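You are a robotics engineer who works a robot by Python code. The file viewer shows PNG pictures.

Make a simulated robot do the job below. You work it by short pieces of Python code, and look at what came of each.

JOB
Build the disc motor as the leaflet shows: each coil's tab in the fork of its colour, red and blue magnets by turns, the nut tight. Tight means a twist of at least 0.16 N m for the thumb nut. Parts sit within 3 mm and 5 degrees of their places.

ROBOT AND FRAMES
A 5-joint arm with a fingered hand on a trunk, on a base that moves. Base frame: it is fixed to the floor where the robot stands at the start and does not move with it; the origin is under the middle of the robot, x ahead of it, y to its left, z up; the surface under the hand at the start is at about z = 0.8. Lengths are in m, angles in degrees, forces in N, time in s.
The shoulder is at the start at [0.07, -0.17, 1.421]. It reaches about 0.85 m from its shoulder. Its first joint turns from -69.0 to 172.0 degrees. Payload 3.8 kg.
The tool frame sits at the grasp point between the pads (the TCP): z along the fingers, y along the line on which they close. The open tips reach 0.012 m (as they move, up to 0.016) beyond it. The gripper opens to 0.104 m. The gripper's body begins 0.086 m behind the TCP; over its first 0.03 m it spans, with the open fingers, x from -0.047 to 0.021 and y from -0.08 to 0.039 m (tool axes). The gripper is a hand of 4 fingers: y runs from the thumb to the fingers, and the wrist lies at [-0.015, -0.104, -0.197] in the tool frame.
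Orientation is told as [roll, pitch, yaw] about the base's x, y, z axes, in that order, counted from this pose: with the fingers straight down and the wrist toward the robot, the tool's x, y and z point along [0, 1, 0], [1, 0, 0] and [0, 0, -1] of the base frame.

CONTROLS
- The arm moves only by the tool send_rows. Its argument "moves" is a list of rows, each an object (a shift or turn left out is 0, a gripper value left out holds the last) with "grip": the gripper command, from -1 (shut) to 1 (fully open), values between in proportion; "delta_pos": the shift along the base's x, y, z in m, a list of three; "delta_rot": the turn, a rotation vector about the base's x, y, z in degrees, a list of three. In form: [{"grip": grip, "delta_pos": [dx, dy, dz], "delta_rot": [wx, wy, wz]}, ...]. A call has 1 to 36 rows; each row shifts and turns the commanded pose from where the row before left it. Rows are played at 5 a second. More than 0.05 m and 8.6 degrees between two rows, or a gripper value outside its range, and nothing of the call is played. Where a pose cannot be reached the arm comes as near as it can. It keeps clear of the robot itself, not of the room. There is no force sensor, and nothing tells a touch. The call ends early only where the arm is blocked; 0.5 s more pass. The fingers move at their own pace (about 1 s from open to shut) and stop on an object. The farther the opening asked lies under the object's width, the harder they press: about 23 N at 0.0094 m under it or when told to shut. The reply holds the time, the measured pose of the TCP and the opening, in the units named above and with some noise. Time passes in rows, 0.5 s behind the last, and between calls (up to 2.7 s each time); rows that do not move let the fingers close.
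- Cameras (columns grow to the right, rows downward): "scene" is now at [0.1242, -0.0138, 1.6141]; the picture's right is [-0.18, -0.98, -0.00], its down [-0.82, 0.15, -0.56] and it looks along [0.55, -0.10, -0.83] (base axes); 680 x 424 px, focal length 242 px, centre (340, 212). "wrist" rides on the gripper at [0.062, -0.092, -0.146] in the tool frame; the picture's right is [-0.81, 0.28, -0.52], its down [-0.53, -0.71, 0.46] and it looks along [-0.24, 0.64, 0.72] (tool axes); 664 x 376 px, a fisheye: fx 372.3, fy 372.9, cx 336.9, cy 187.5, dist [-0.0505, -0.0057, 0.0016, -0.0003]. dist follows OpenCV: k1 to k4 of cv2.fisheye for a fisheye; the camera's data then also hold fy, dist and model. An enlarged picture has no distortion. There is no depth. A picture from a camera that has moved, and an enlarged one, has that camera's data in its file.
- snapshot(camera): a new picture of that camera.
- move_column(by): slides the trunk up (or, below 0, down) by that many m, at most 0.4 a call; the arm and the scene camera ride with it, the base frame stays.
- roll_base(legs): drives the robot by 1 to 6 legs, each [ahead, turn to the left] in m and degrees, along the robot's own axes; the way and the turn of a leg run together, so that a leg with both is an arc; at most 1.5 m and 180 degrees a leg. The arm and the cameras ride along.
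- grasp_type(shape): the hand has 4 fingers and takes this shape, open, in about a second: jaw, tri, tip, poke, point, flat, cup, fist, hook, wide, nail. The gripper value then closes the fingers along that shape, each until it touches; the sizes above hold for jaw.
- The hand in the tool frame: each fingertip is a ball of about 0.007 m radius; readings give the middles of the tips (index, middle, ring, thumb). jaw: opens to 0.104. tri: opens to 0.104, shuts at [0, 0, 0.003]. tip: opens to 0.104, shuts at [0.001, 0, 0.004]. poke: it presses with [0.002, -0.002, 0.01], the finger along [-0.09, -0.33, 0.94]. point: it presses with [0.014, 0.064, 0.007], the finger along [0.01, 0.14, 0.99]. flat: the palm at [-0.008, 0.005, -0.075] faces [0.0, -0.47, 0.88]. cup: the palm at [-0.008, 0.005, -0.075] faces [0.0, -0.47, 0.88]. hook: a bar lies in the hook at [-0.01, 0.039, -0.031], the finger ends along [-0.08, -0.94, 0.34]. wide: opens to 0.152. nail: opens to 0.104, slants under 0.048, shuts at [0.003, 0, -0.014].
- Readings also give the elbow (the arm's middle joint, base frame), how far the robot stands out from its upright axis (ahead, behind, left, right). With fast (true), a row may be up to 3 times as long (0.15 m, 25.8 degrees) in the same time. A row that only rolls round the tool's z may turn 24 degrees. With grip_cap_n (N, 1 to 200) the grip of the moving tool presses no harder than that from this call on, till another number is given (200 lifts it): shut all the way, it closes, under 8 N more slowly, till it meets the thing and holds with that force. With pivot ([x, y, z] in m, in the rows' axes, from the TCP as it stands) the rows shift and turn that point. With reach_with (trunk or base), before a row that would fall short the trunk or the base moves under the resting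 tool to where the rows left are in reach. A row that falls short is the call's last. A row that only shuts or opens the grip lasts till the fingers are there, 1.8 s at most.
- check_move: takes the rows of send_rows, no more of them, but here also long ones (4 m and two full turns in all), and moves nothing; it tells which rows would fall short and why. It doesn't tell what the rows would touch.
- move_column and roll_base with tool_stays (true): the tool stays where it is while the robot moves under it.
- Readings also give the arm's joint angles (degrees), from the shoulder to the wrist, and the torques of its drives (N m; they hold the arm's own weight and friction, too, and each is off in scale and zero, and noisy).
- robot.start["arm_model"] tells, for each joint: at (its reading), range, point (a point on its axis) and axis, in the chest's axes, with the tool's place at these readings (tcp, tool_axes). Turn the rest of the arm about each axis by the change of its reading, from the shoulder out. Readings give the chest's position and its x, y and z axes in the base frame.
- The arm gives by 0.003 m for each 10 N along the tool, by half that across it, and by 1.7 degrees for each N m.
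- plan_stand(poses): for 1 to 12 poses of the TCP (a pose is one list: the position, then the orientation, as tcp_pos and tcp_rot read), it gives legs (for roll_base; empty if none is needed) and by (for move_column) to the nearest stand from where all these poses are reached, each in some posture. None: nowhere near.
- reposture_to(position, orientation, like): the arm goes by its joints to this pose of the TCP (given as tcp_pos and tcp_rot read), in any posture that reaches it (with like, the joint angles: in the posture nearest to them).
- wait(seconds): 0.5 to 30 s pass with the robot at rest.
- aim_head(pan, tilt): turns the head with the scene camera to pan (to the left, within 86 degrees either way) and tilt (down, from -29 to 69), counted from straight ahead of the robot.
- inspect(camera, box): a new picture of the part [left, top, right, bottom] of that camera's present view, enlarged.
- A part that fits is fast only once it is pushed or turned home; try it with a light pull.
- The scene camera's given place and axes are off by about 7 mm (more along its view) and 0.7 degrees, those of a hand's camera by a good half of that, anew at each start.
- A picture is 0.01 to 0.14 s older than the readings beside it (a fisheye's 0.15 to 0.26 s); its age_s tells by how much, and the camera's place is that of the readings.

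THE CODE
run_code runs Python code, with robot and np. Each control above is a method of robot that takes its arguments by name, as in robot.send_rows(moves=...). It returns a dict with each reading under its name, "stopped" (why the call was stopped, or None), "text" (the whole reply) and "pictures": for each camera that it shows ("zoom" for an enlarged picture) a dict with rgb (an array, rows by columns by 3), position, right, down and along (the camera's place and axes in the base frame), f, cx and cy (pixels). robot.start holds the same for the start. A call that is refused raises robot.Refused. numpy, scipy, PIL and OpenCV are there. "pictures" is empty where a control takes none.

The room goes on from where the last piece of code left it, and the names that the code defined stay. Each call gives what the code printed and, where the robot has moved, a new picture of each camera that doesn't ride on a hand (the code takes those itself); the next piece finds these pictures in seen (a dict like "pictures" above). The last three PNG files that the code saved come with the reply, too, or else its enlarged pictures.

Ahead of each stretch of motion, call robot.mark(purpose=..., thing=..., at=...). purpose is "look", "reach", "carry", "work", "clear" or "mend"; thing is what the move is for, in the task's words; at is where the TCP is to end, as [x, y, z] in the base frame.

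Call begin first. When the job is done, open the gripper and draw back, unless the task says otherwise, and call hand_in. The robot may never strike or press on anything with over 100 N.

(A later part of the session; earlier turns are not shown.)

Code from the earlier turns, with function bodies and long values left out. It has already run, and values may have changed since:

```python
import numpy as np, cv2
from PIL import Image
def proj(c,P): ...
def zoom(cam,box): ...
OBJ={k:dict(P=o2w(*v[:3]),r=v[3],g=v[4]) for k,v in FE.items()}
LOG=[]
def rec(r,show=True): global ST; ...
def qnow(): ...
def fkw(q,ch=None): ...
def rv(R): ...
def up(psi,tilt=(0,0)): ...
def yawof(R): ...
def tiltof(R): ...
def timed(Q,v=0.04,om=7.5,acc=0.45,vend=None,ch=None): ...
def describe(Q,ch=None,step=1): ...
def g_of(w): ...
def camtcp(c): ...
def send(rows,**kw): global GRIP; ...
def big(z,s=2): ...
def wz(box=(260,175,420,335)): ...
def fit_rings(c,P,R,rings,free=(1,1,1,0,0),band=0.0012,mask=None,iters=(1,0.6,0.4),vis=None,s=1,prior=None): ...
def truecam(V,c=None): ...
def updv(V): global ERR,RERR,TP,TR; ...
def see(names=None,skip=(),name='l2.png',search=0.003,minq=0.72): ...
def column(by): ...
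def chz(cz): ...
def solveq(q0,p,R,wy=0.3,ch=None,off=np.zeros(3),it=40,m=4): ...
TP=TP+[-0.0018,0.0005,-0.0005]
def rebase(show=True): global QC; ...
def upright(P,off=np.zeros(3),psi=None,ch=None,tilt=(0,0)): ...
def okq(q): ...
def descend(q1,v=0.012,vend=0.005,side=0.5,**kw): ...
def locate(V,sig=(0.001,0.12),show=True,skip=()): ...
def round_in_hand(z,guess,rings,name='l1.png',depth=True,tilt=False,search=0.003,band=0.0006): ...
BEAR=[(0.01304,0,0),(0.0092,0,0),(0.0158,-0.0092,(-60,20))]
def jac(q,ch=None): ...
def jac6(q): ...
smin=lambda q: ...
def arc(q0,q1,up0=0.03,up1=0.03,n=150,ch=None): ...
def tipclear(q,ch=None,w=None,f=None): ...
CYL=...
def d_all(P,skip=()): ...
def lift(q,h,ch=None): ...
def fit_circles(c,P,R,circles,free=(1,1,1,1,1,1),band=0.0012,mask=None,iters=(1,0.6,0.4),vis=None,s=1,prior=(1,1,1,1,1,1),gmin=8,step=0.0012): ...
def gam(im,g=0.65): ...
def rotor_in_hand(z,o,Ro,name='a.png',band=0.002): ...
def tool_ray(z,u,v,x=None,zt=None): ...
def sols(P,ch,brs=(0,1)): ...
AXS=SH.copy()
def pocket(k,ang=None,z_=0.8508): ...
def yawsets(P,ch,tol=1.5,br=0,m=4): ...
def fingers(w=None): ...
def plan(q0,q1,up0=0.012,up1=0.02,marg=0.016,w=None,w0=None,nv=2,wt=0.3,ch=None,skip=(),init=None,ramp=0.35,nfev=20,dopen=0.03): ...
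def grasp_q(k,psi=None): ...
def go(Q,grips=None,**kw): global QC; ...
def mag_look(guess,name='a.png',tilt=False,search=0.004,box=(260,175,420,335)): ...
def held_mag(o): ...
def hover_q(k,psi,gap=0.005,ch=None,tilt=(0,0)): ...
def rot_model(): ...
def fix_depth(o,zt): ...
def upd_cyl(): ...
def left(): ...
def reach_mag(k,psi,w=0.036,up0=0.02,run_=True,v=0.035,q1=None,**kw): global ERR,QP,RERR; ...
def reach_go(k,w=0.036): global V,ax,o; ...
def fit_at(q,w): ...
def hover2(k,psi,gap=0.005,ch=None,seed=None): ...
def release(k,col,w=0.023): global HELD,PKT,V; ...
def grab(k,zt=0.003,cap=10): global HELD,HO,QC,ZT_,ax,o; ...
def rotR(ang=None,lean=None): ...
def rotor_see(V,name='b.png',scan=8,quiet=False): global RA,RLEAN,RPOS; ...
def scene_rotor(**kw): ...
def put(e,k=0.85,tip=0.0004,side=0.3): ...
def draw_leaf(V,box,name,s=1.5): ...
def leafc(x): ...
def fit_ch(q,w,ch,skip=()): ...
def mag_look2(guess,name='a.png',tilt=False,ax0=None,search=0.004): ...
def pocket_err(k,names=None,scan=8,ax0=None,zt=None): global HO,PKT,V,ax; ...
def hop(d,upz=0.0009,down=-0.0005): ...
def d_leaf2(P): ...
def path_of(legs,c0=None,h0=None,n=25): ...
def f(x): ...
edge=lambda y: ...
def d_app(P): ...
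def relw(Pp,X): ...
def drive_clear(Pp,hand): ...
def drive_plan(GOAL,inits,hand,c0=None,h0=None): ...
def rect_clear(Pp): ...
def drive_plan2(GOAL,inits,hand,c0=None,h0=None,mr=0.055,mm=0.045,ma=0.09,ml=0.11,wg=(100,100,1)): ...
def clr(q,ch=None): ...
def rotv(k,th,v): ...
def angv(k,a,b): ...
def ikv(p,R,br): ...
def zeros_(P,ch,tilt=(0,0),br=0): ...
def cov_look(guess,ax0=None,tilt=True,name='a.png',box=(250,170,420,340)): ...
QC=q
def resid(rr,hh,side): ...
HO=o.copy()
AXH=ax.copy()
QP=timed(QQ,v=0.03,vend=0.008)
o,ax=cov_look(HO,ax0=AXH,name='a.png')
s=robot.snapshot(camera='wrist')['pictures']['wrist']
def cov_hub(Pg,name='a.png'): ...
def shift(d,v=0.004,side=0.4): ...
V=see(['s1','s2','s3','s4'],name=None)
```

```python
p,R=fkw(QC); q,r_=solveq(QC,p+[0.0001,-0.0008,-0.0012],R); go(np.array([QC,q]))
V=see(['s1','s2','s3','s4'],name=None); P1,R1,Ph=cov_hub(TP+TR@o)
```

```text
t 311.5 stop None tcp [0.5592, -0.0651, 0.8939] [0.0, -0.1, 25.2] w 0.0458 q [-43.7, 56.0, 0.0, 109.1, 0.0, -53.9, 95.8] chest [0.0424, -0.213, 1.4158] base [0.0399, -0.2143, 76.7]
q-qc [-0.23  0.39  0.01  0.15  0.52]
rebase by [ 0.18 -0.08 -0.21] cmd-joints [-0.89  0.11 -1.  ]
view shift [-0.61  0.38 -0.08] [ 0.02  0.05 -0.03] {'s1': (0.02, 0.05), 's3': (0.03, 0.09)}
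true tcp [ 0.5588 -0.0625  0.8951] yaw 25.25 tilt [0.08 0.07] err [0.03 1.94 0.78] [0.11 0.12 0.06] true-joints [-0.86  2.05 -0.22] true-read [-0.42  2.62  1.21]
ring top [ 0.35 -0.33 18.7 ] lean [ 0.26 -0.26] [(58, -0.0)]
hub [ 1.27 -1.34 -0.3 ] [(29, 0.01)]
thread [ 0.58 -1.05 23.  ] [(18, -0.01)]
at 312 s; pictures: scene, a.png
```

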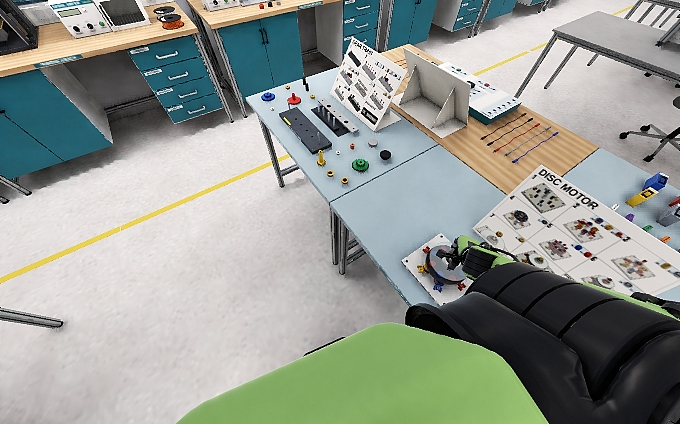

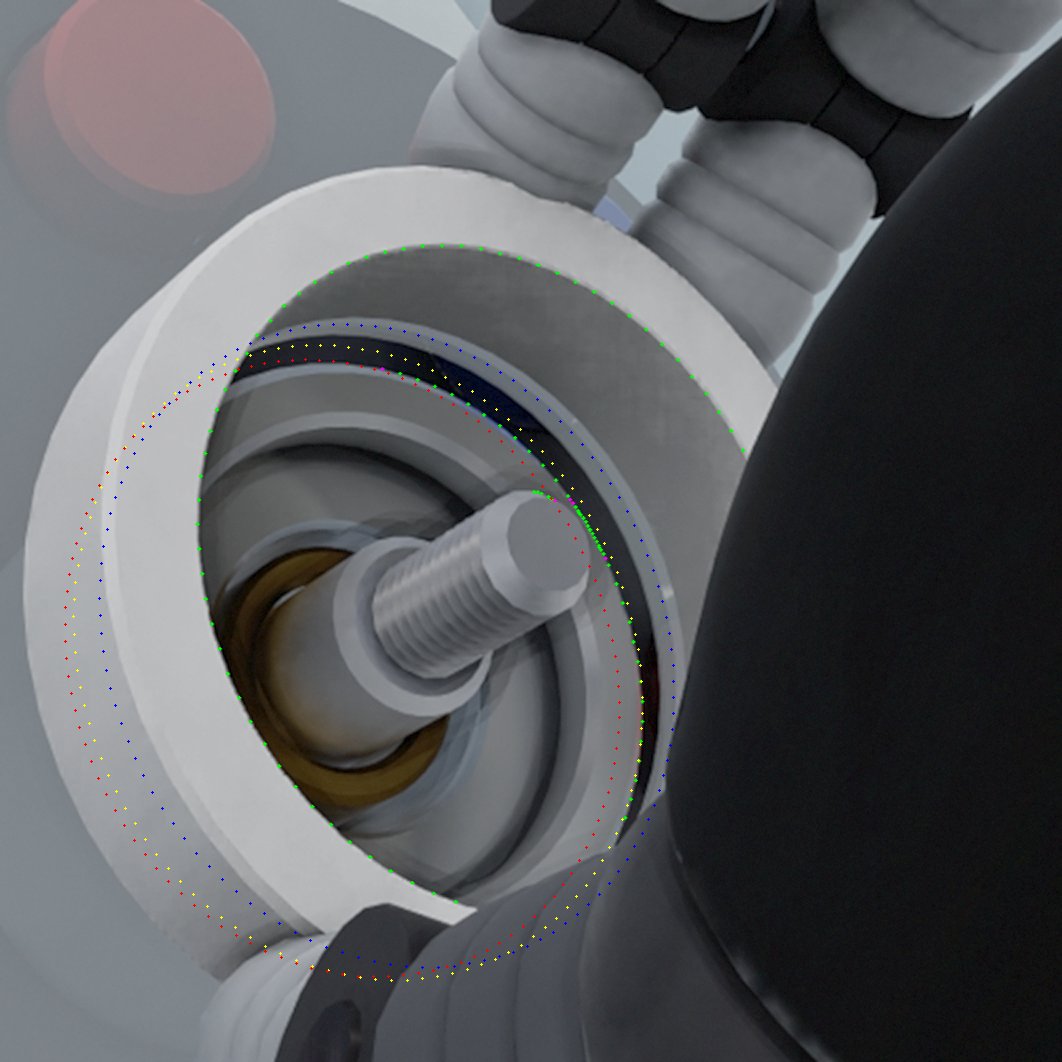

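```python
for l in LOG[-5:]: print(l['clock'],l['tcp_pos'],l['joint angles'],l['joint torques'],l['fingertips'],l['gripper_width'])
o2,ax2=cov_look(o,ax0=ax,name=None)
print(QC.round(2),fkw(QC)[0],fkw(qnow())[0])
```

```text
304.6 [0.6492, -0.2597, 0.8165] [-49.6, 51.6, 0.0, 79.5, 0.0, -39.2, 122.6] [-2.42, 7.25, -0.68, -0.02, 0.12, -0.3, -0.08] [[0.009, 0.0426, 0.0031], [-0.0076, 0.0426, 0.0039], [-0.0253, -0.0068, -0.0551], [-0.0002, -0.0439, 0.0028]] 0.0705
306.1 [0.6504, -0.2592, 0.8157] [-49.3, 51.5, 0.0, 79.2, 0.0, -39.1, 122.3] [-3.27, 7.15, -0.6, 0.47, 0.12, -0.18, -0.1] [[0.0086, 0.0314, 0.0039], [-0.0089, 0.0284, 0.0038], [-0.0253, -0.0068, -0.0551], [0.0003, -0.0383, 0.0036]] 0.0514
309.7 [0.5585, -0.0619, 0.9015] [-45.2, 58.2, 0.0, 110.4, 0.0, -53.0, 96.4] [1.66, 7.08, -0.78, 2.36, 0.08, 0.07, -0.07] [[0.0092, 0.0275, 0.0038], [-0.0089, 0.0284, 0.0038], [-0.0244, -0.0049, -0.0658], [0.0002, -0.0351, 0.0033]] 0.0458
311.1 [0.5588, -0.0635, 0.8952] [-43.5, 55.8, 0.0, 109.2, 0.0, -54.1, 95.4] [1.6, 7.31, -0.62, 2.98, 0.09, -0.09, -0.02] [[0.0092, 0.0275, 0.0038], [-0.0089, 0.0284, 0.0038], [-0.0244, -0.0049, -0.0658], [0.0002, -0.0351, 0.0033]] 0.0458
311.5 [0.5592, -0.0651, 0.8939] [-43.7, 56.0, 0.0, 109.1, 0.0, -53.9, 95.8] [0.68, 7.95, -0.74, 2.68, 0.1, 0.05, -0.01] [[0.0092, 0.0275, 0.0038], [-0.0089, 0.0284, 0.0038], [-0.0244, -0.0049, -0.0658], [0.0004, -0.035, 0.0032]] 0.0458
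in tool [-0.   -1.56  1.9 ] axis [ 0.05 -0.87] [(58, 0.02), (11, -0.02), (21, -0.04)]
[-43.48  55.62 109.02 -53.95  95.38] [ 0.55875001 -0.06441665  0.89433334] [ 0.55963864 -0.06452822  0.89533566]
at 312 s; pictures: 2476_zoom.png
```

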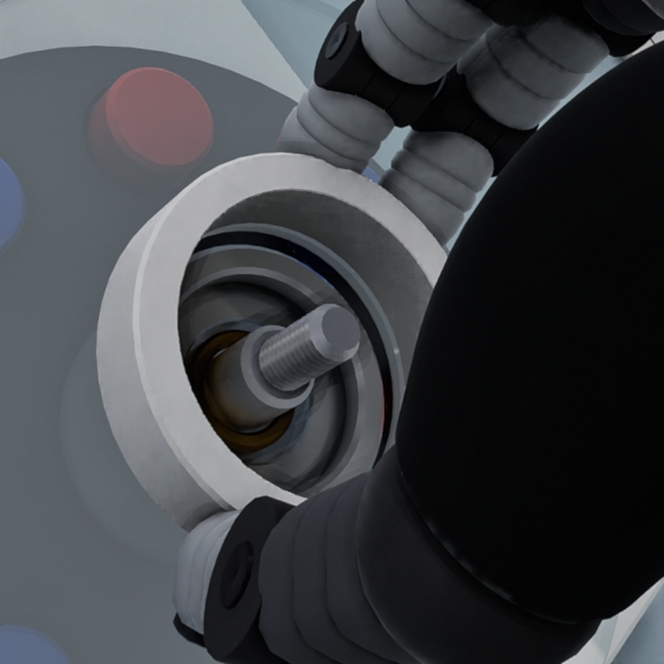

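```python
p,R=fkw(QC); q,r_=solveq(QC,p+[-0.0002,-0.0009,-0.0002],R); go(np.array([QC,q]))
V=see(['s1','s2','s3','s4'],name=None); P1,R1,Ph=cov_hub(TP+TR@o)
```

```text
t 312.0 stop None tcp [0.5596, -0.0653, 0.8948] [-0.1, 0.0, 25.2] w 0.0459 q [-43.9, 56.0, 0.0, 109.1, 0.0, -53.8, 95.8] chest [0.0424, -0.213, 1.4158] base [0.0399, -0.2143, 76.7]
q-qc [-0.26  0.32  0.06  0.12  0.26]
rebase by [-0.1   0.14 -0.01] cmd-joints [-0.57  0.8  -0.54]
view shift [0.87 1.56 0.96] [ 0.08 -0.07  0.01] {'s1': (0.02, 0.05), 's3': (0.02, 0.08)}
true tcp [ 0.5591 -0.0638  0.8947] yaw 25.25 tilt [ 0.08 -0.02] err [0.56 1.39 0.49] [ 0.12  0.06 -0.01] true-joints [-0.    2.19 -0.05] true-read [-0.54  1.48 -0.14]
ring top [ 0.19 -1.15 18.31] lean [ 0.08 -0.17] [(58, 0.01)]
hub [ 1.08 -1.18 -0.3 ] [(30, 0.01)]
thread [ 0.53  0.25 23.  ] [(21, -0.0)]
at 312 s; pictures: scene, a.png
```

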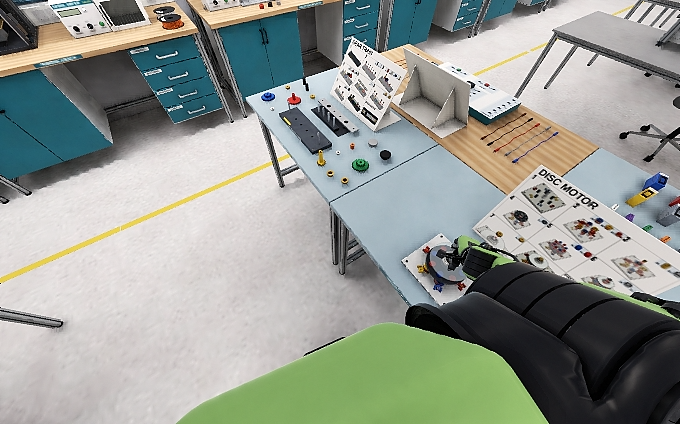

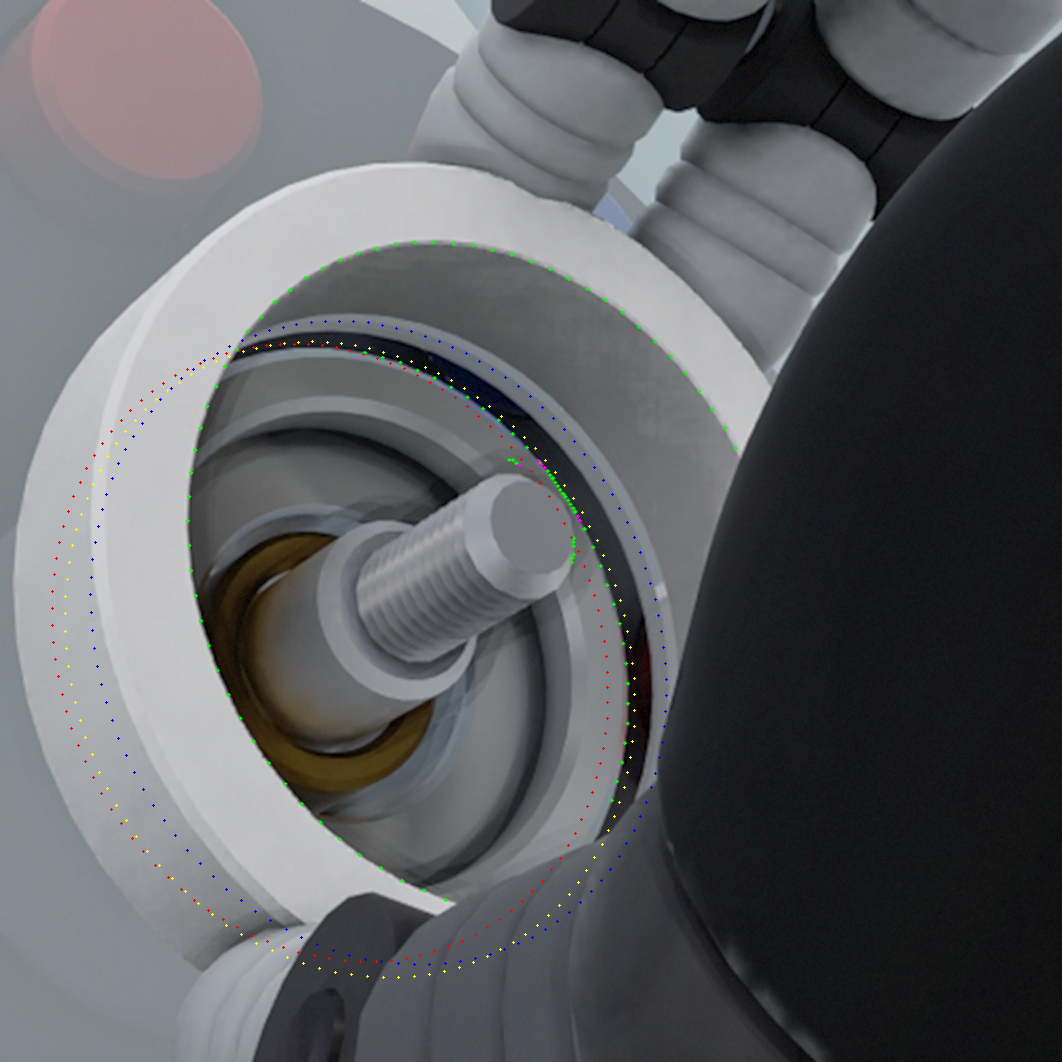

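```python
column(-0.006); rebase()
V=see(['s1','s2','s3','s4'],name=None); P1,R1,Ph=cov_hub(TP+TR@o); print(ST['joint torques'],ST['fingertips']); o,ax=cov_look(o,ax0=ax,name=None); P,R=rotor_see(V,scan=4,name=None)
```

```text
t 312.9 stop None tcp [0.5593, -0.0648, 0.8888] [-0.1, 0.0, 25.2] w 0.0459 q [-43.8, 56.0, 0.0, 109.3, 0.0, -54.0, 95.8] chest [0.0422, -0.2124, 1.4101] base [0.0399, -0.2143, 76.7]
q-qc [-0.19  0.35  0.25 -0.09  0.42]
rebase by [ 0.78 -1.22  0.24] cmd-joints [ 0.74 -1.7  -1.18]
view shift [ 0.46 -1.28 -0.08] [-0.07 -0.03 -0.06] {'s1': (0.03, 0.06), 's3': (0.0, 0.09)}
true tcp [ 0.5586 -0.064   0.8886] yaw 25.21 tilt [0.06 0.  ] err [-0.51  1.79 -0.08] [ 0.11 -0.01 -0.04] true-joints [ 0.24  0.09 -1.27] true-read [-0.72  0.76 -0.17]
ring top [ 0.12 -1.72 12.15] lean [ 0.26 -0.5 ] [(59, -0.0)]
hub [ 0.98 -1.63 -0.3 ] [(27, 0.0)]
thread [-0.3  -0.15 23.  ] [(25, -0.01)]
[0.52, 7.25, -0.64, 2.38, 0.09, 0.02, -0.01] [[0.0092, 0.0275, 0.0038], [-0.0089, 0.0284, 0.0038], [-0.0244, -0.0049, -0.0658], [-0.0001, -0.0355, 0.0041]]
in tool [ 0.17 -1.55  1.9 ] axis [-0.21 -0.86] [(59, 0.02), (9, -0.01), (22, -0.05)]
rotor off [-0.17 -1.07  0.5 ] lean [-0.77 -0.04] angle 57.54 [104, 65, 17, 25, 26, 37, 11, 51, 6, 3, 3]
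at 313 s; pictures: scene, a.png
```

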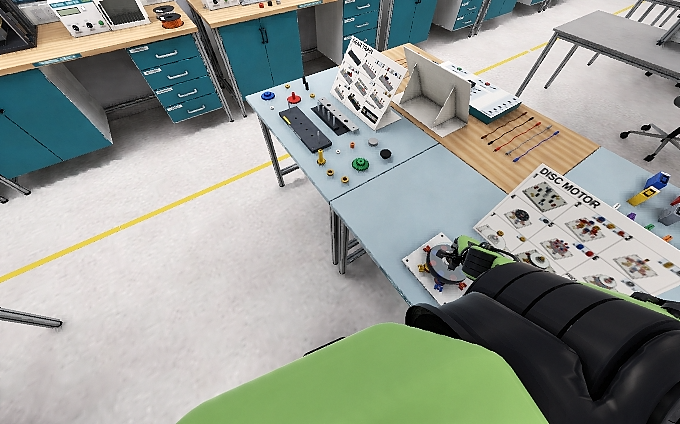

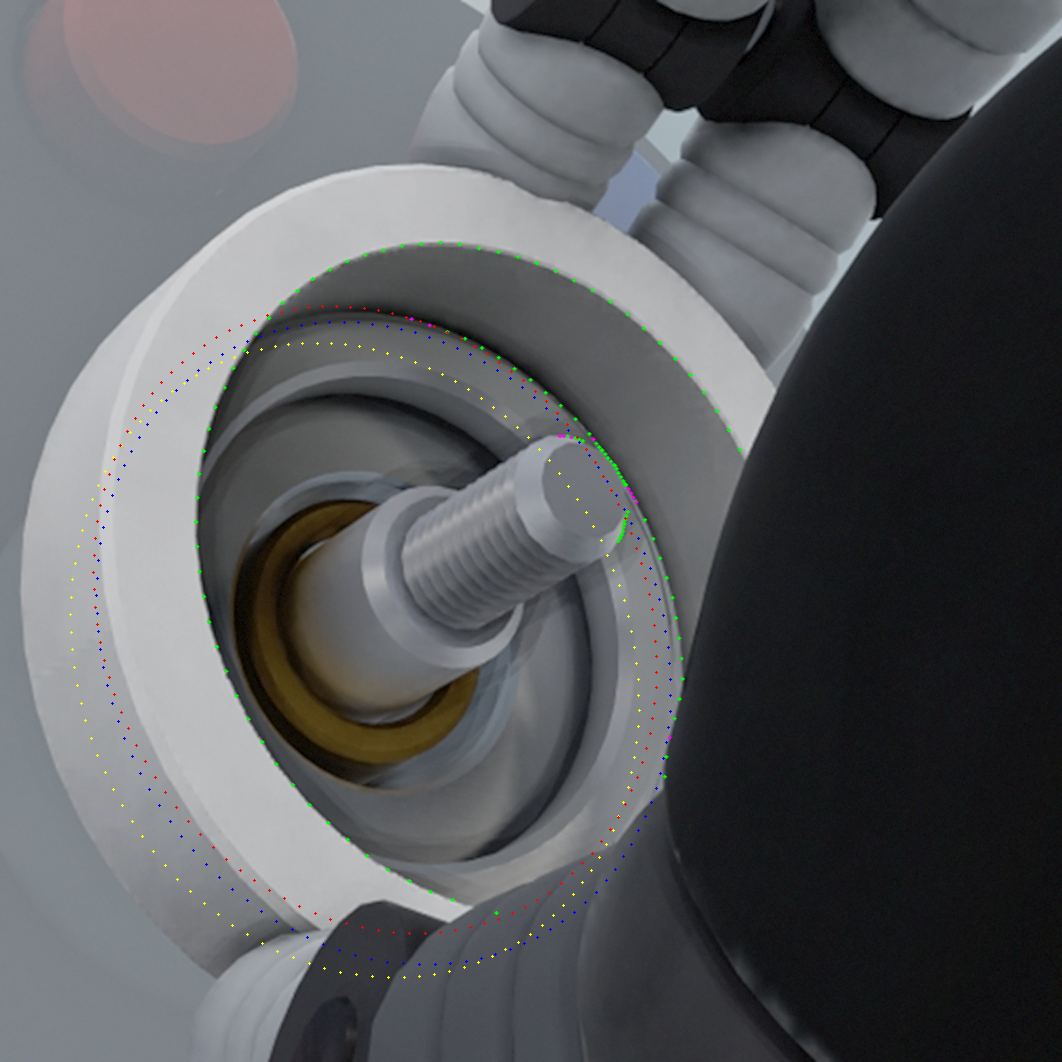

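```python
column(-0.012); rebase()
V=see(['s1','s2','s3','s4'],name=None); P1,R1,Ph=cov_hub(TP+TR@o); print(ST['joint torques'],ST['fingertips']); o,ax=cov_look(o,ax0=ax,name=None); P,R=rotor_see(V,scan=4,name='b.png')
```

```text
t 313.7 stop None tcp [0.5603, -0.0652, 0.8776] [0.0, 0.1, 25.3] w 0.0462 q [-43.8, 56.0, 0.0, 109.1, 0.0, -53.8, 95.8] chest [0.043, -0.2121, 1.3976] base [0.0399, -0.2143, 76.7]
q-qc [ 0.19 -0.06  0.09 -0.19 -0.14]
rebase by [-0.79 -0.22  0.53] cmd-joints [-0.78 -1.54 -0.1 ]
view shift [ 0.29 -0.79 -1.49] [-0.06  0.05 -0.04] {'s1': (0.05, 0.05), 's3': (0.03, 0.09)}
true tcp [ 0.5588 -0.064   0.8766] yaw 25.23 tilt [ 0.11 -0.07] err [-0.33  1.88 -0.1 ] [ 0.05 -0.02 -0.01] true-joints [-1.1   0.35 -0.2 ] true-read [-1.54  1.25 -0.99]
ring top [ 0.34 -1.41  0.33] lean [ 0.2 -0.4] [(54, -0.0)]
hub [ 1.69 -1.05 -0.3 ] [(13, -0.01)]
thread [-0.11 -0.39 23.  ] [(23, 0.01)]
[1.12, 7.08, -0.74, 2.1, 0.1, -0.11, -0.14] [[0.0092, 0.0275, 0.0038], [-0.0089, 0.0284, 0.0038], [-0.0244, -0.0049, -0.0658], [-0.0001, -0.0355, 0.0041]]
in tool [ 0.29 -1.23  1.94] axis [ 0.23 -0.94] [(52, 0.05), (8, -0.1), (21, -0.06)]
rotor off [-0.19 -0.96  0.7 ] lean [-0.81  0.22] angle 57.50 [88, 57, 3, 28, 24, 31, 21, 25, 1, 3, 1]
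at 314 s; pictures: scene, a.png, b.png
```

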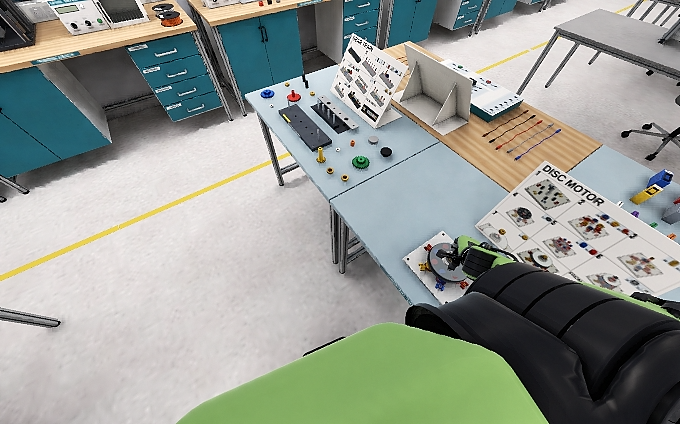

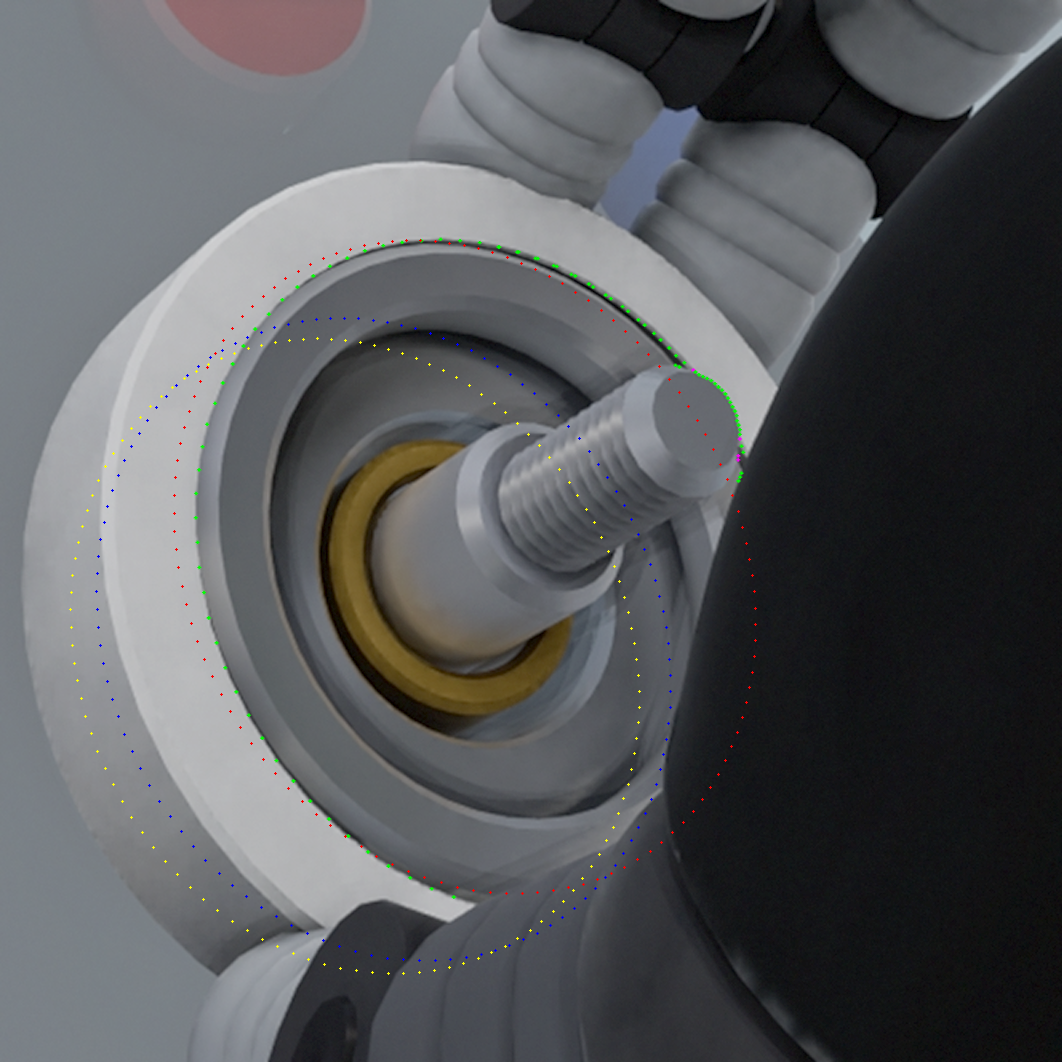

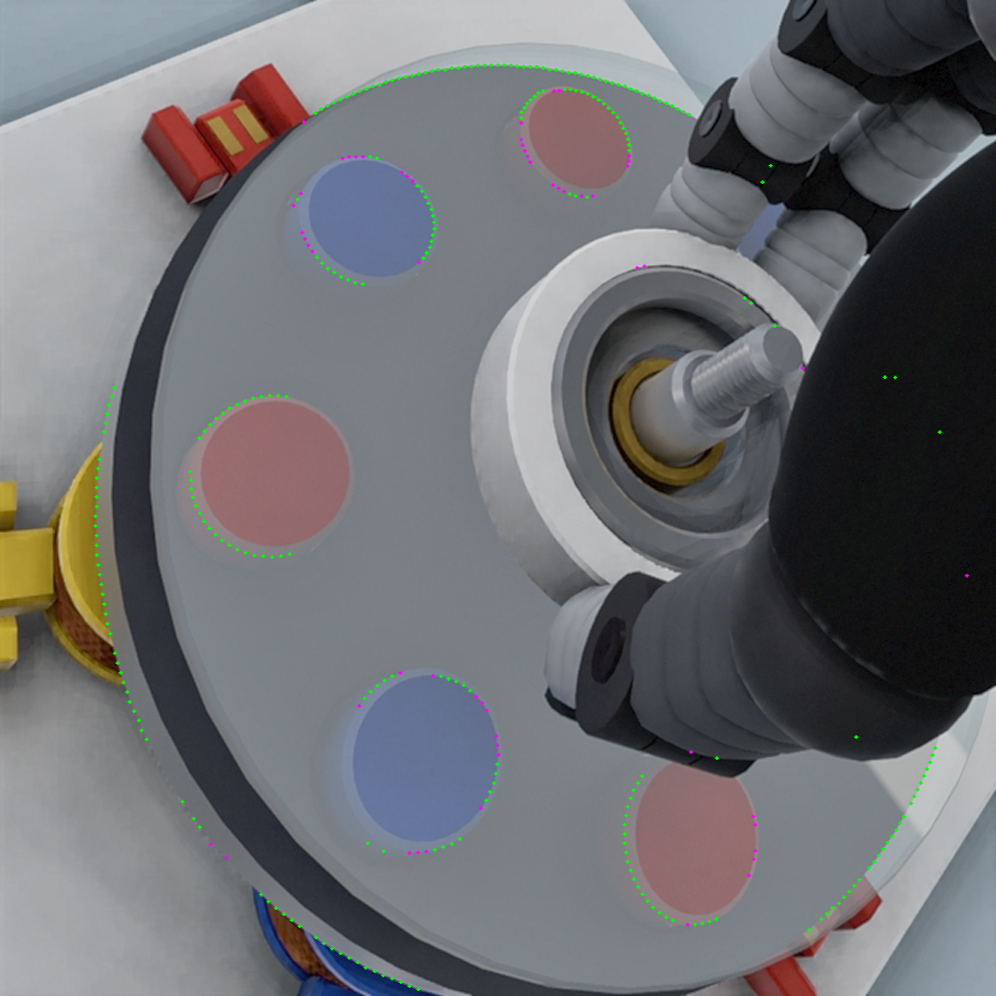

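```python
robot.mark(purpose='clear',thing='cover',at=(fkw(QC)[0]+[0,0,0.034]).tolist()); send([{'grip':g_of(0.062)}]); HELD=[]
CYL['cov']=[AXS[0],AXS[1],0.065,0.863]; CYL['wring']=[AXS[0],AXS[1],0.0275,0.8765]
for cz in (1.41,1.42,1.43,1.44):
    print(cz,'bR',zeros_(np.r_[OBJ['bR']['P'][:2],0.813],chz(cz)),'hover',zeros_(np.r_[AXS[:2],0.918],chz(cz)))
column(0.032); rebase()
V=see(['s1','s2','s3','s4'],name=None)
def hub_see(name='a.png',rings=None):
    c0=truecam(V); uv=proj(c0,np.r_[AXS[:2],0.882])[0]; z=zoom('wrist',(uv[0]-55,min(uv[1]-55,266),uv[0]+55,min(uv[1]+55,376))); c=truecam(V,z); vis=gam(big(z,1.6)); A0=np.r_[AXS[:2],0]
    for nm,z_,rg,fr in rings or (('white in',0.876,[(0.0216,0,0)],(1,1,1,0,0)),('recess',0.876,[(0.0173,0,0)],(1,1,1,0,0)),('shoulder',0.881,[(0.006,0,(-100,100))],(1,1,0,0,0)),('spacer',0.872,[(0.0085,0,(-100,100))],(1,1,0,0,0)),('tip',0.899,[(0.003,0,0)],(1,1,0,0,0))):
        P_,_,inf=fit_rings(c,A0+[0,-0.0005,z_],np.eye(3),rg,fr,band=0.0009,vis=vis,s=1.6); print(nm,((P_-A0-[0,0,z_])*1e3).round(2),inf)
    Image.fromarray(vis).save(name); return c
c=hub_see()
```

```text
t 315.0 stop None tcp [0.5604, -0.0655, 0.8777] [0.0, 0.0, 25.2] w 0.0626 q [-43.8, 56.0, 0.0, 109.1, 0.0, -53.8, 95.8] chest [0.0429, -0.2124, 1.3977] base [0.0399, -0.2143, 76.7]
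1.41 bR [(-11, array([-47.,  48.,  41.,  -4., 122.]))] hover [(29, array([-51.,  66., 115., -54., 106.])), (111, array([-61.,  83.,  90.,  19.,  55.]))]
1.42 bR [(-9, array([-42.,  47.,  34.,   0., 117.]))] hover [(27, array([-47.,  61., 113., -55., 101.])), (101, array([-59.,  79.,  92.,  12.,  59.]))]
1.43 bR [] hover [(27, array([-45.,  58., 111., -55.,  98.])), (91, array([-56.,  74.,  94.,   4.,  63.]))]
1.44 bR [] hover [(23, array([-42.,  54., 110., -57.,  96.])), (79, array([-54.,  69.,  97.,  -6.,  68.]))]
t 316.0 stop None tcp [0.5586, -0.0649, 0.908] [0.0, 0.1, 25.2] w 0.0622 q [-44.0, 56.2, 0.0, 109.4, 0.0, -54.0, 96.1] chest [0.0434, -0.2121, 1.4293] base [0.0399, -0.2143, 76.7]
q-qc [ 0.13  0.04  0.17 -0.24  0.02]
rebase by [-0.29 -0.1   0.46] cmd-joints [-0.31 -1.48 -0.6 ]
view shift [ 0.33 -0.12 -0.59] [-0.02  0.    0.01] {'s1': (0.02, 0.05), 's3': (0.02, 0.09)}
true tcp [ 0.5582 -0.0647  0.9085] yaw 25.27 tilt [0.17 0.02] err [-0.86  1.17 -0.23] [0.09 0.03 0.06] true-joints [-1.17 -0.31 -0.82] true-read [-0.42  0.23  0.52]
white in [ 0.82 -1.78 -0.34] [(83, -0.01)]
recess [ 4.76 -1.4  -6.69] [(51, -0.01)]
shoulder [ 0.87 -0.56  0.  ] [(41, 0.02)]
spacer [-0.79 -0.68  0.  ] [(37, 0.05)]
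tip [ 0.4 -0.5  0. ] [(58, 0.01)]
at 316 s; pictures: scene, a.png
```

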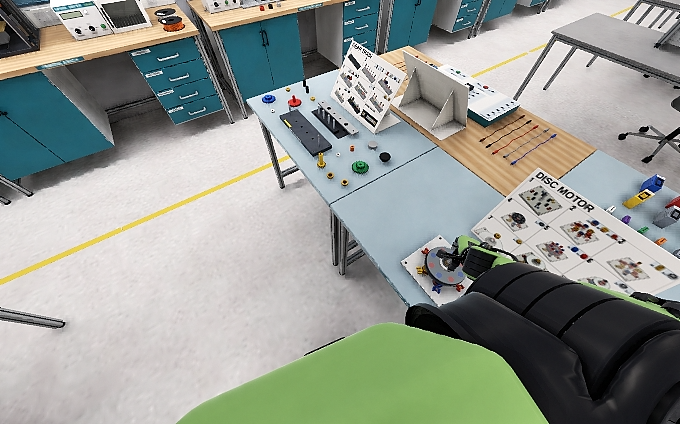

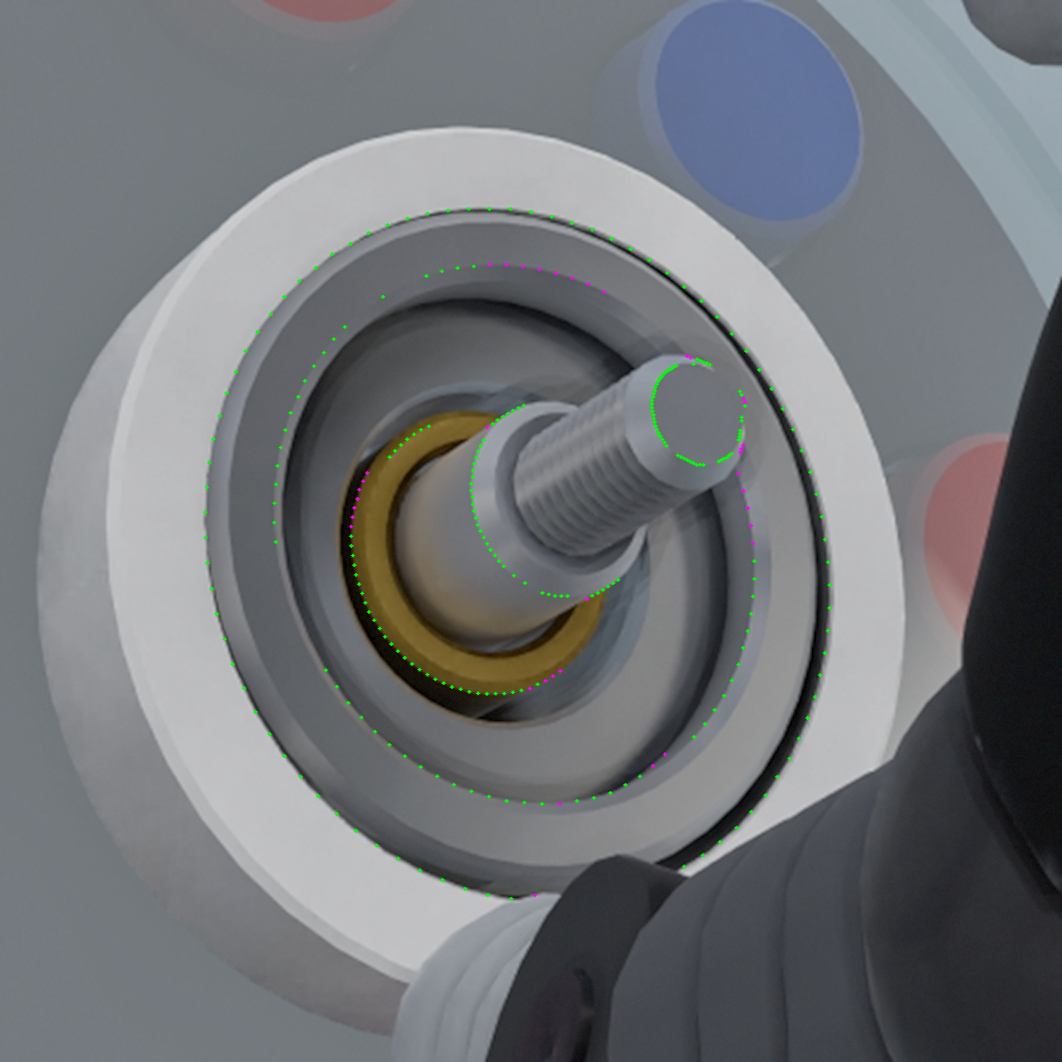

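```python
ERR=np.array([-0.0008,0.001,-0.0003]); BO=np.array([-0.0005,-0.0015,0]); PB=np.r_[OBJ['bR']['P'][:2],0.8130]
czb=1.411; q1=upright(PB-ERR,BO,psi=-11,ch=chz(czb)); print(q1.round(0),yawof(fkw(q1)[1]),smin(q1),okq(q1),clr(q1,chz(czb)),fit_ch(q1,0.048,chz(czb)),fkw(q1)[0])
QQ=plan(QC,q1,w=0.048,w0=0.062,up0=0.012,up1=0.0,dopen=0.06,marg=0.016); QP=timed(QQ,v=0.04,vend=0.012); describe(QP)
for q in QP:
    p,R=fkw(q); H=np.array(fingers(0.062 if np.linalg.norm(p-fkw(QP[0])[0])<0.15 else 0.048)); print(round((d_all(p+ERR+H[:,:3]@R.T)-H[:,3]).min()*1e3),end=' ')
print(min(clr(q)['leaf'] for q in QP))
```

```text
[-46.  48.  38.  -2. 120.] -10.737843758441732 0.18208901727942864 True {'leaf': (0.048, 16), 'app': (0.37, 26), 'leaf2': (0.51, 18)} [ 3. -1.  1.  4. 22.  3.  3.  5.  8. 25.  4. 12. 20. 39. 56.] [ 0.71613611 -0.43196839  0.8316    ]
costs [np.float64(0.212), np.float64(0.212), np.float64(0.212)]
clear mm [23 25 23 16 37 35 38 32 28 26 18 16 10  8] min inner 12.4 max tilt 4.5 body [0.057 0.087 0.062]
0 [ 0.559 -0.066  0.909] yaw 25.2 [ 0.2 -0.1] [-44.  56. 109. -54.  96.]
1 [ 0.563 -0.071  0.911] yaw 24.7 [ 0.2 -0.1] [-46.  58. 109. -53.  99.]
2 [ 0.578 -0.092  0.902] yaw 22.4 [ 0.7 -0.5] [-48.  59. 106. -51. 103.]
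3 [ 0.596 -0.122  0.888] yaw 19.1 [ 1.4 -0.9] [-50.  60. 101. -47. 106.]
4 [ 0.614 -0.154  0.875] yaw 15.8 [ 1.9 -1.4] [-52.  60.  96. -43. 110.]
5 [ 0.628 -0.188  0.864] yaw 12.6 [ 2.5 -1.8] [-53.  59.  91. -39. 112.]
6 [ 0.641 -0.224  0.856] yaw 9.3 [ 2.9 -2.3] [-55.  58.  86. -35. 115.]
7 [ 0.652 -0.26   0.849] yaw 6.0 [ 3.3 -2.7] [-56.  58.  81. -31. 117.]
8 [ 0.662 -0.297  0.844] yaw 2.7 [ 3.4 -2.9] [-57.  56.  76. -26. 120.]
9 [ 0.673 -0.334  0.841] yaw -0.7 [ 3.2 -3. ] [-57.  55.  69. -22. 121.]
10 [ 0.686 -0.368  0.839] yaw -3.9 [ 2.6 -2.8] [-56.  53.  62. -17. 122.]
11 [ 0.698 -0.392  0.837] yaw -6.3 [ 1.8 -2.2] [-54.  52.  55. -12. 122.]
12 [ 0.706 -0.41   0.836] yaw -8.1 [ 1.1 -1.5] [-51.  50.  49.  -9. 122.]
13 [ 0.712 -0.422  0.834] yaw -9.5 [ 0.5 -0.8] [-49.  49.  44.  -5. 121.]
14 [ 0.715 -0.429  0.832] yaw -10.4 [ 0.2 -0.3] [-47.  49.  40.  -3. 121.]
15 [ 0.716 -0.432  0.832] yaw -10.7 [-0.  0.] [-46.  48.  38.  -2. 120.]
23 25 22 16 32 38 37 36 31 28 26 20 16 13 10 9 (0.057, 16)
at 316 s; pictures: scene
```

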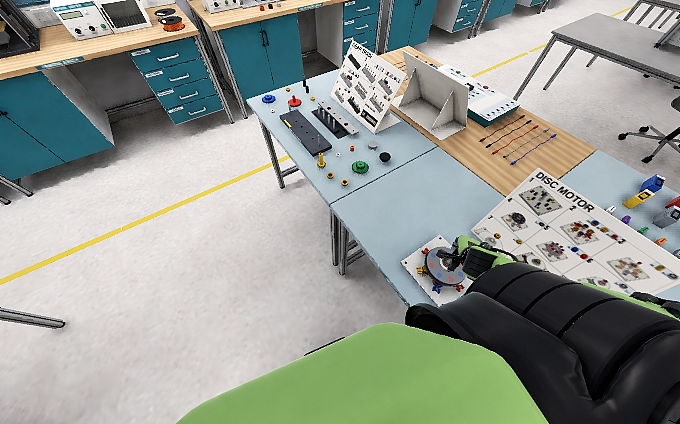

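```python
robot.mark(purpose='reach',thing='bearing',at=PB.tolist()); go(QP,[(0.1,0.044)])
z=wz((200,150,420,376)); p,R=camtcp(z); o,ax=round_in_hand(z,R.T@(OBJ['bR']['P']-p),BEAR,name='a.png',search=0.005); print('world off',((R@o)*1e3).round(2),p.round(4),'map',((OBJ['bR']['P']-p)*1e3).round(2))
```

```text
t 319.5 stop None tcp [0.7174, -0.4315, 0.832] [-0.1, 0.0, -10.6] w 0.0443 q [-45.8, 48.3, 0.0, 38.6, 0.0, -2.5, 120.2] chest [0.043, -0.2122, 1.4292] base [0.0399, -0.2143, 76.7]
q-qc [ 0.02  0.11  0.21 -0.29 -0.18]
rebase by [ 0.12  0.23 -0.04] cmd-joints [-0.86 -0.96 -0.36]
in tool [-1.44 -1.92 21.91] axis [ 0. -0.] r 13.09 [(82, -0.03), (90, 0.07), (19, -0.03)]
world off [ -2.1   -1.1  -21.91] [ 0.7168 -0.4305  0.831 ] map [ -2.99  -0.64 -22.85]
at 319 s; pictures: scene, a.png
```

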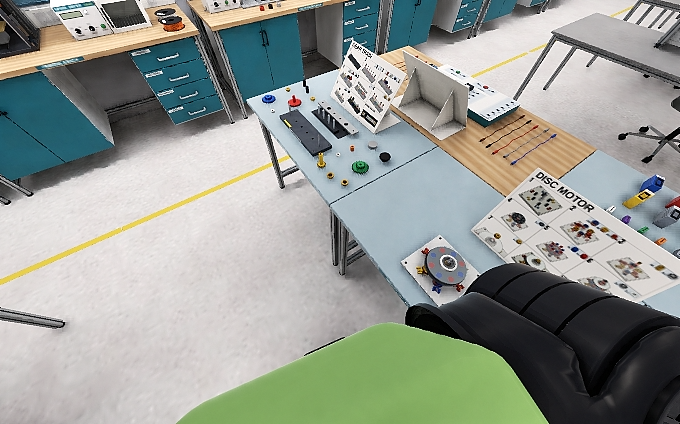

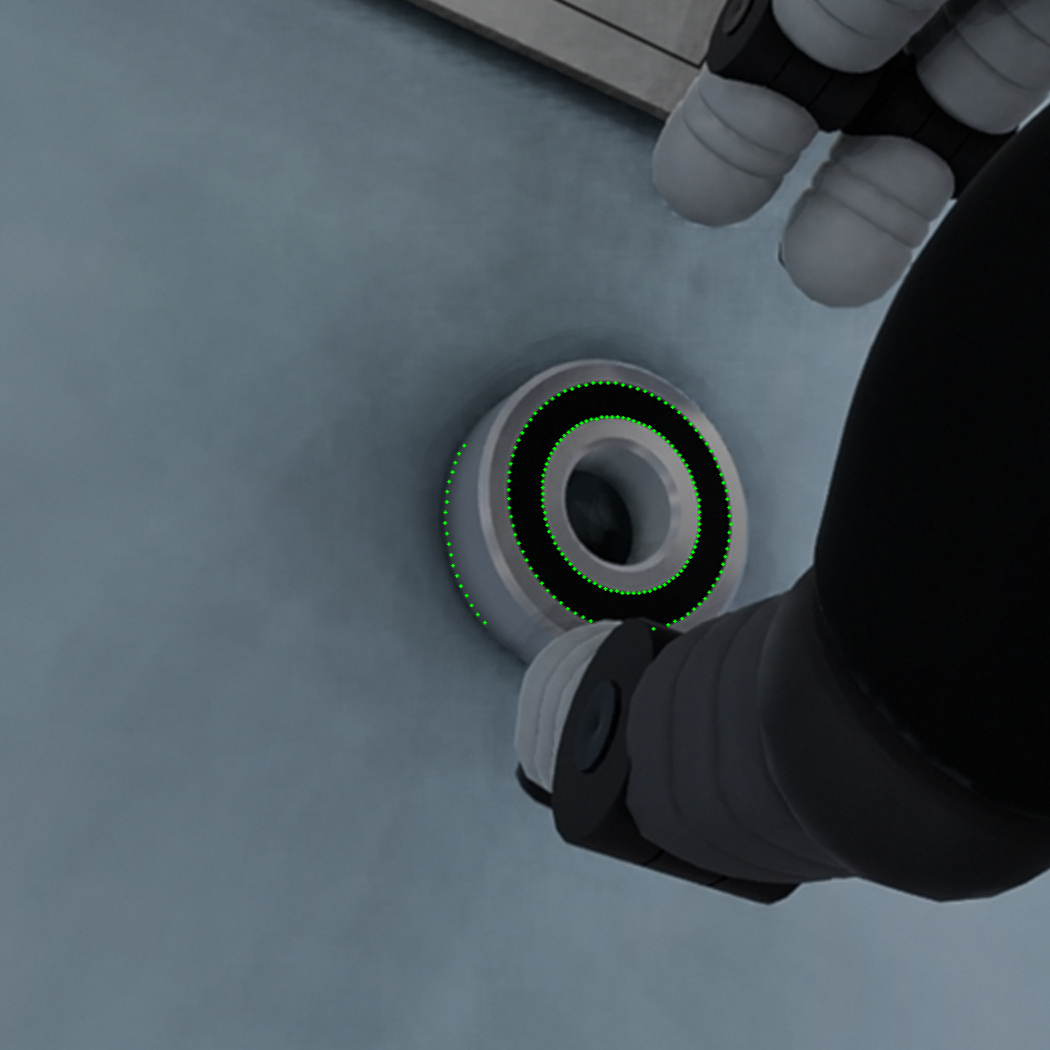

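```python
column(-0.0178); rebase()
z=wz(); o,ax=round_in_hand(z,o-[0,0,0.0178],BEAR,name='a.png'); print(ST['fingertips'],camtcp(z)[0])
assert 0.0030<o[2]<0.0058 and np.hypot(o[0],o[1]+0.001)<0.003
send([{'grip':-1}],grip_cap_n=15); print(ST['fingertips'])
z=wz(); o,ax=round_in_hand(z,o,BEAR,name='a.png',tilt=True)
```

```text
t 320.4 stop None tcp [0.7168, -0.4314, 0.8141] [-0.1, 0.0, -10.6] w 0.0443 q [-45.7, 48.3, 0.0, 38.4, 0.0, -2.4, 120.1] chest [0.0418, -0.2133, 1.4118] base [0.0399, -0.2143, 76.7]
q-qc [ 0.12  0.08 -0.11 -0.01 -0.06]
rebase by [ 1.53  1.42 -0.86] cmd-joints [ 0.15  0.77 -1.41]
in tool [-0.45 -3.13  3.18] axis [ 0. -0.] r 13.12 [(90, -0.02), (90, -0.02), (20, 0.05)]
[[0.008, 0.028, 0.0038], [-0.009, 0.0298, 0.0039], [-0.0255, -0.0072, -0.0551], [-0.0007, -0.03, 0.0037]] [ 0.71740041 -0.43042706  0.81389362]
t 321.7 stop None tcp [0.7169, -0.4312, 0.8139] [-0.1, 0.0, -10.6] w 0.0247 q [-45.7, 48.2, 0.0, 38.4, 0.0, -2.4, 120.1] chest [0.042, -0.2134, 1.4118] base [0.0399, -0.2143, 76.7]
[[0.0087, 0.0183, 0.0039], [-0.0086, 0.0187, 0.0045], [-0.0251, -0.0074, -0.0564], [-0.0002, -0.0223, 0.0028]]
in tool [-0.43 -1.57  4.23] axis [-0.08  0.13] r 12.93 [(73, -0.01), (90, -0.01), (20, 0.01)]
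at 322 s; pictures: scene, a.png
```

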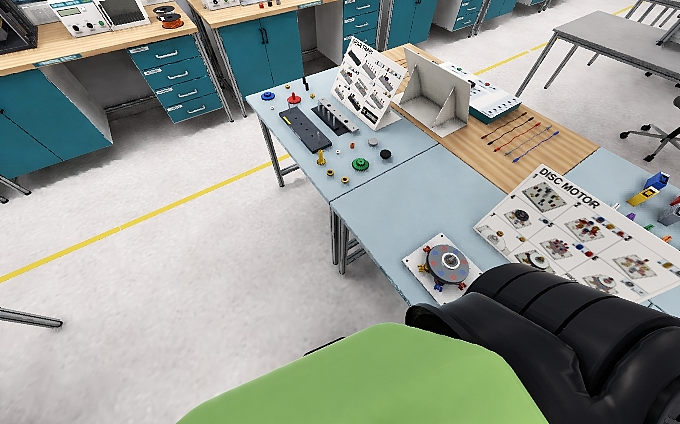

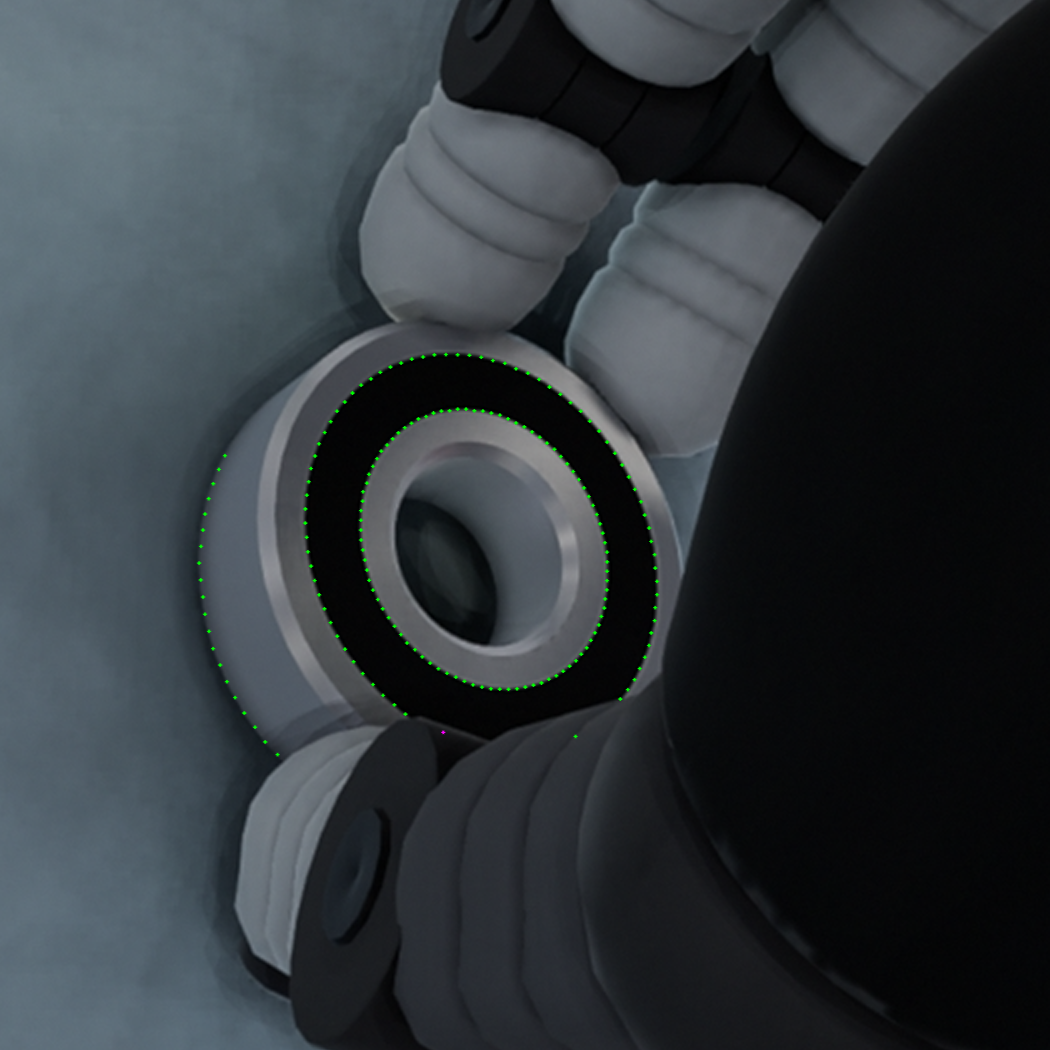

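```python
HO=o.copy(); AXH=ax.copy(); CYL.pop('bR'); HELD=[[HO[0]+0.013*np.cos(a),HO[1]+0.013*np.sin(a),HO[2]+0.007,0.003] for a in np.arange(10)*np.pi/5]+[[HO[0],HO[1],HO[2]+0.007,0.003]]
ERR=np.array([-0.0007,0.0011,-0.0002]); SX=np.array([AXS[0]+0.0003,AXS[1]-0.0006])
q1=upright(np.r_[SX,0.899+0.005+0.010]-ERR,HO,psi=29); print(q1.round(0),yawof(fkw(q1)[1]),smin(q1),okq(q1),clr(q1))
QQ=plan(QC,q1,w=0.025,w0=0.025,up0=0.015,up1=0.012,marg=0.018,nv=3); QP=timed(QQ,v=0.035,vend=0.008); describe(QP)
for q in QP:
    p,R=fkw(q); H=np.array(fingers(0.025)+HELD); print(round((d_all(p+ERR+H[:,:3]@R.T)-H[:,3]).min()*1e3),end=' ')
```

```text
[-51.  67. 114. -53. 105.] 28.78612809133848 0.1822955020217802 True {'leaf': (0.238, 18), 'app': (0.534, 7), 'leaf2': (0.764, 7)}
costs [np.float64(0.234), np.float64(0.234), np.float64(0.234)]
clear mm [ 0 10 16 20 25 33 44 44 53 33 36 18 12  7] min inner 12.8 max tilt 4.6 body [0.048 0.068 0.078]
0 [ 0.717 -0.432  0.813] yaw -10.5 [-0.3 -0.1] [-45.  48.  38.  -2. 120.]
1 [ 0.717 -0.43   0.818] yaw -10.8 [-0.2 -0.2] [-47.  49.  41.  -4. 122.]
2 [ 0.715 -0.415  0.826] yaw -10.1 [ 0.2 -0.5] [-51.  51.  48.  -8. 125.]
3 [ 0.709 -0.382  0.831] yaw -7.7 [ 0.7 -0.9] [-55.  54.  57. -14. 126.]
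4 [ 0.701 -0.348  0.835] yaw -4.9 [ 1.2 -1.1] [-57.  56.  65. -19. 127.]
5 [ 0.692 -0.315  0.84 ] yaw -2.1 [ 1.5 -1.2] [-58.  59.  71. -23. 127.]
6 [ 0.682 -0.283  0.847] yaw 0.8 [ 1.7 -1.3] [-59.  61.  77. -28. 127.]
7 [ 0.671 -0.25   0.855] yaw 3.9 [ 1.6 -1.5] [-60.  63.  83. -32. 127.]
8 [ 0.66  -0.219  0.865] yaw 7.1 [ 1.2 -1.9] [-60.  66.  89. -36. 126.]
9 [ 0.65  -0.188  0.878] yaw 10.4 [ 0.4 -2.6] [-60.  69.  94. -41. 125.]
10 [ 0.638 -0.158  0.891] yaw 14.0 [-0.6 -3.4] [-60.  71.  99. -46. 124.]
11 [ 0.623 -0.13   0.906] yaw 17.6 [-1.5 -4.1] [-59.  73. 105. -51. 122.]
12 [ 0.606 -0.105  0.919] yaw 21.2 [-1.8 -4.2] [-58.  75. 109. -54. 119.]
13 [ 0.59  -0.089  0.925] yaw 23.9 [-1.4 -3.5] [-57.  75. 112. -55. 117.]
14 [ 0.577 -0.078  0.927] yaw 25.8 [-0.9 -2.4] [-56.  74. 114. -55. 115.]
15 [ 0.568 -0.071  0.927] yaw 27.2 [-0.4 -1.4] [-54.  72. 115. -55. 112.]
16 [ 0.562 -0.066  0.925] yaw 28.2 [-0.1 -0.5] [-53.  70. 115. -54. 109.]
17 [ 0.559 -0.064  0.921] yaw 28.7 [-0.  -0.1] [-51.  68. 114. -53. 107.]
18 [ 0.558 -0.063  0.918] yaw 28.8 [-0.  0.] [-51.  67. 114. -53. 105.]
0 5 12 17 21 26 33 41 38 50 47 32 36 23 13 12 10 6 4
at 322 s; pictures: scene
```

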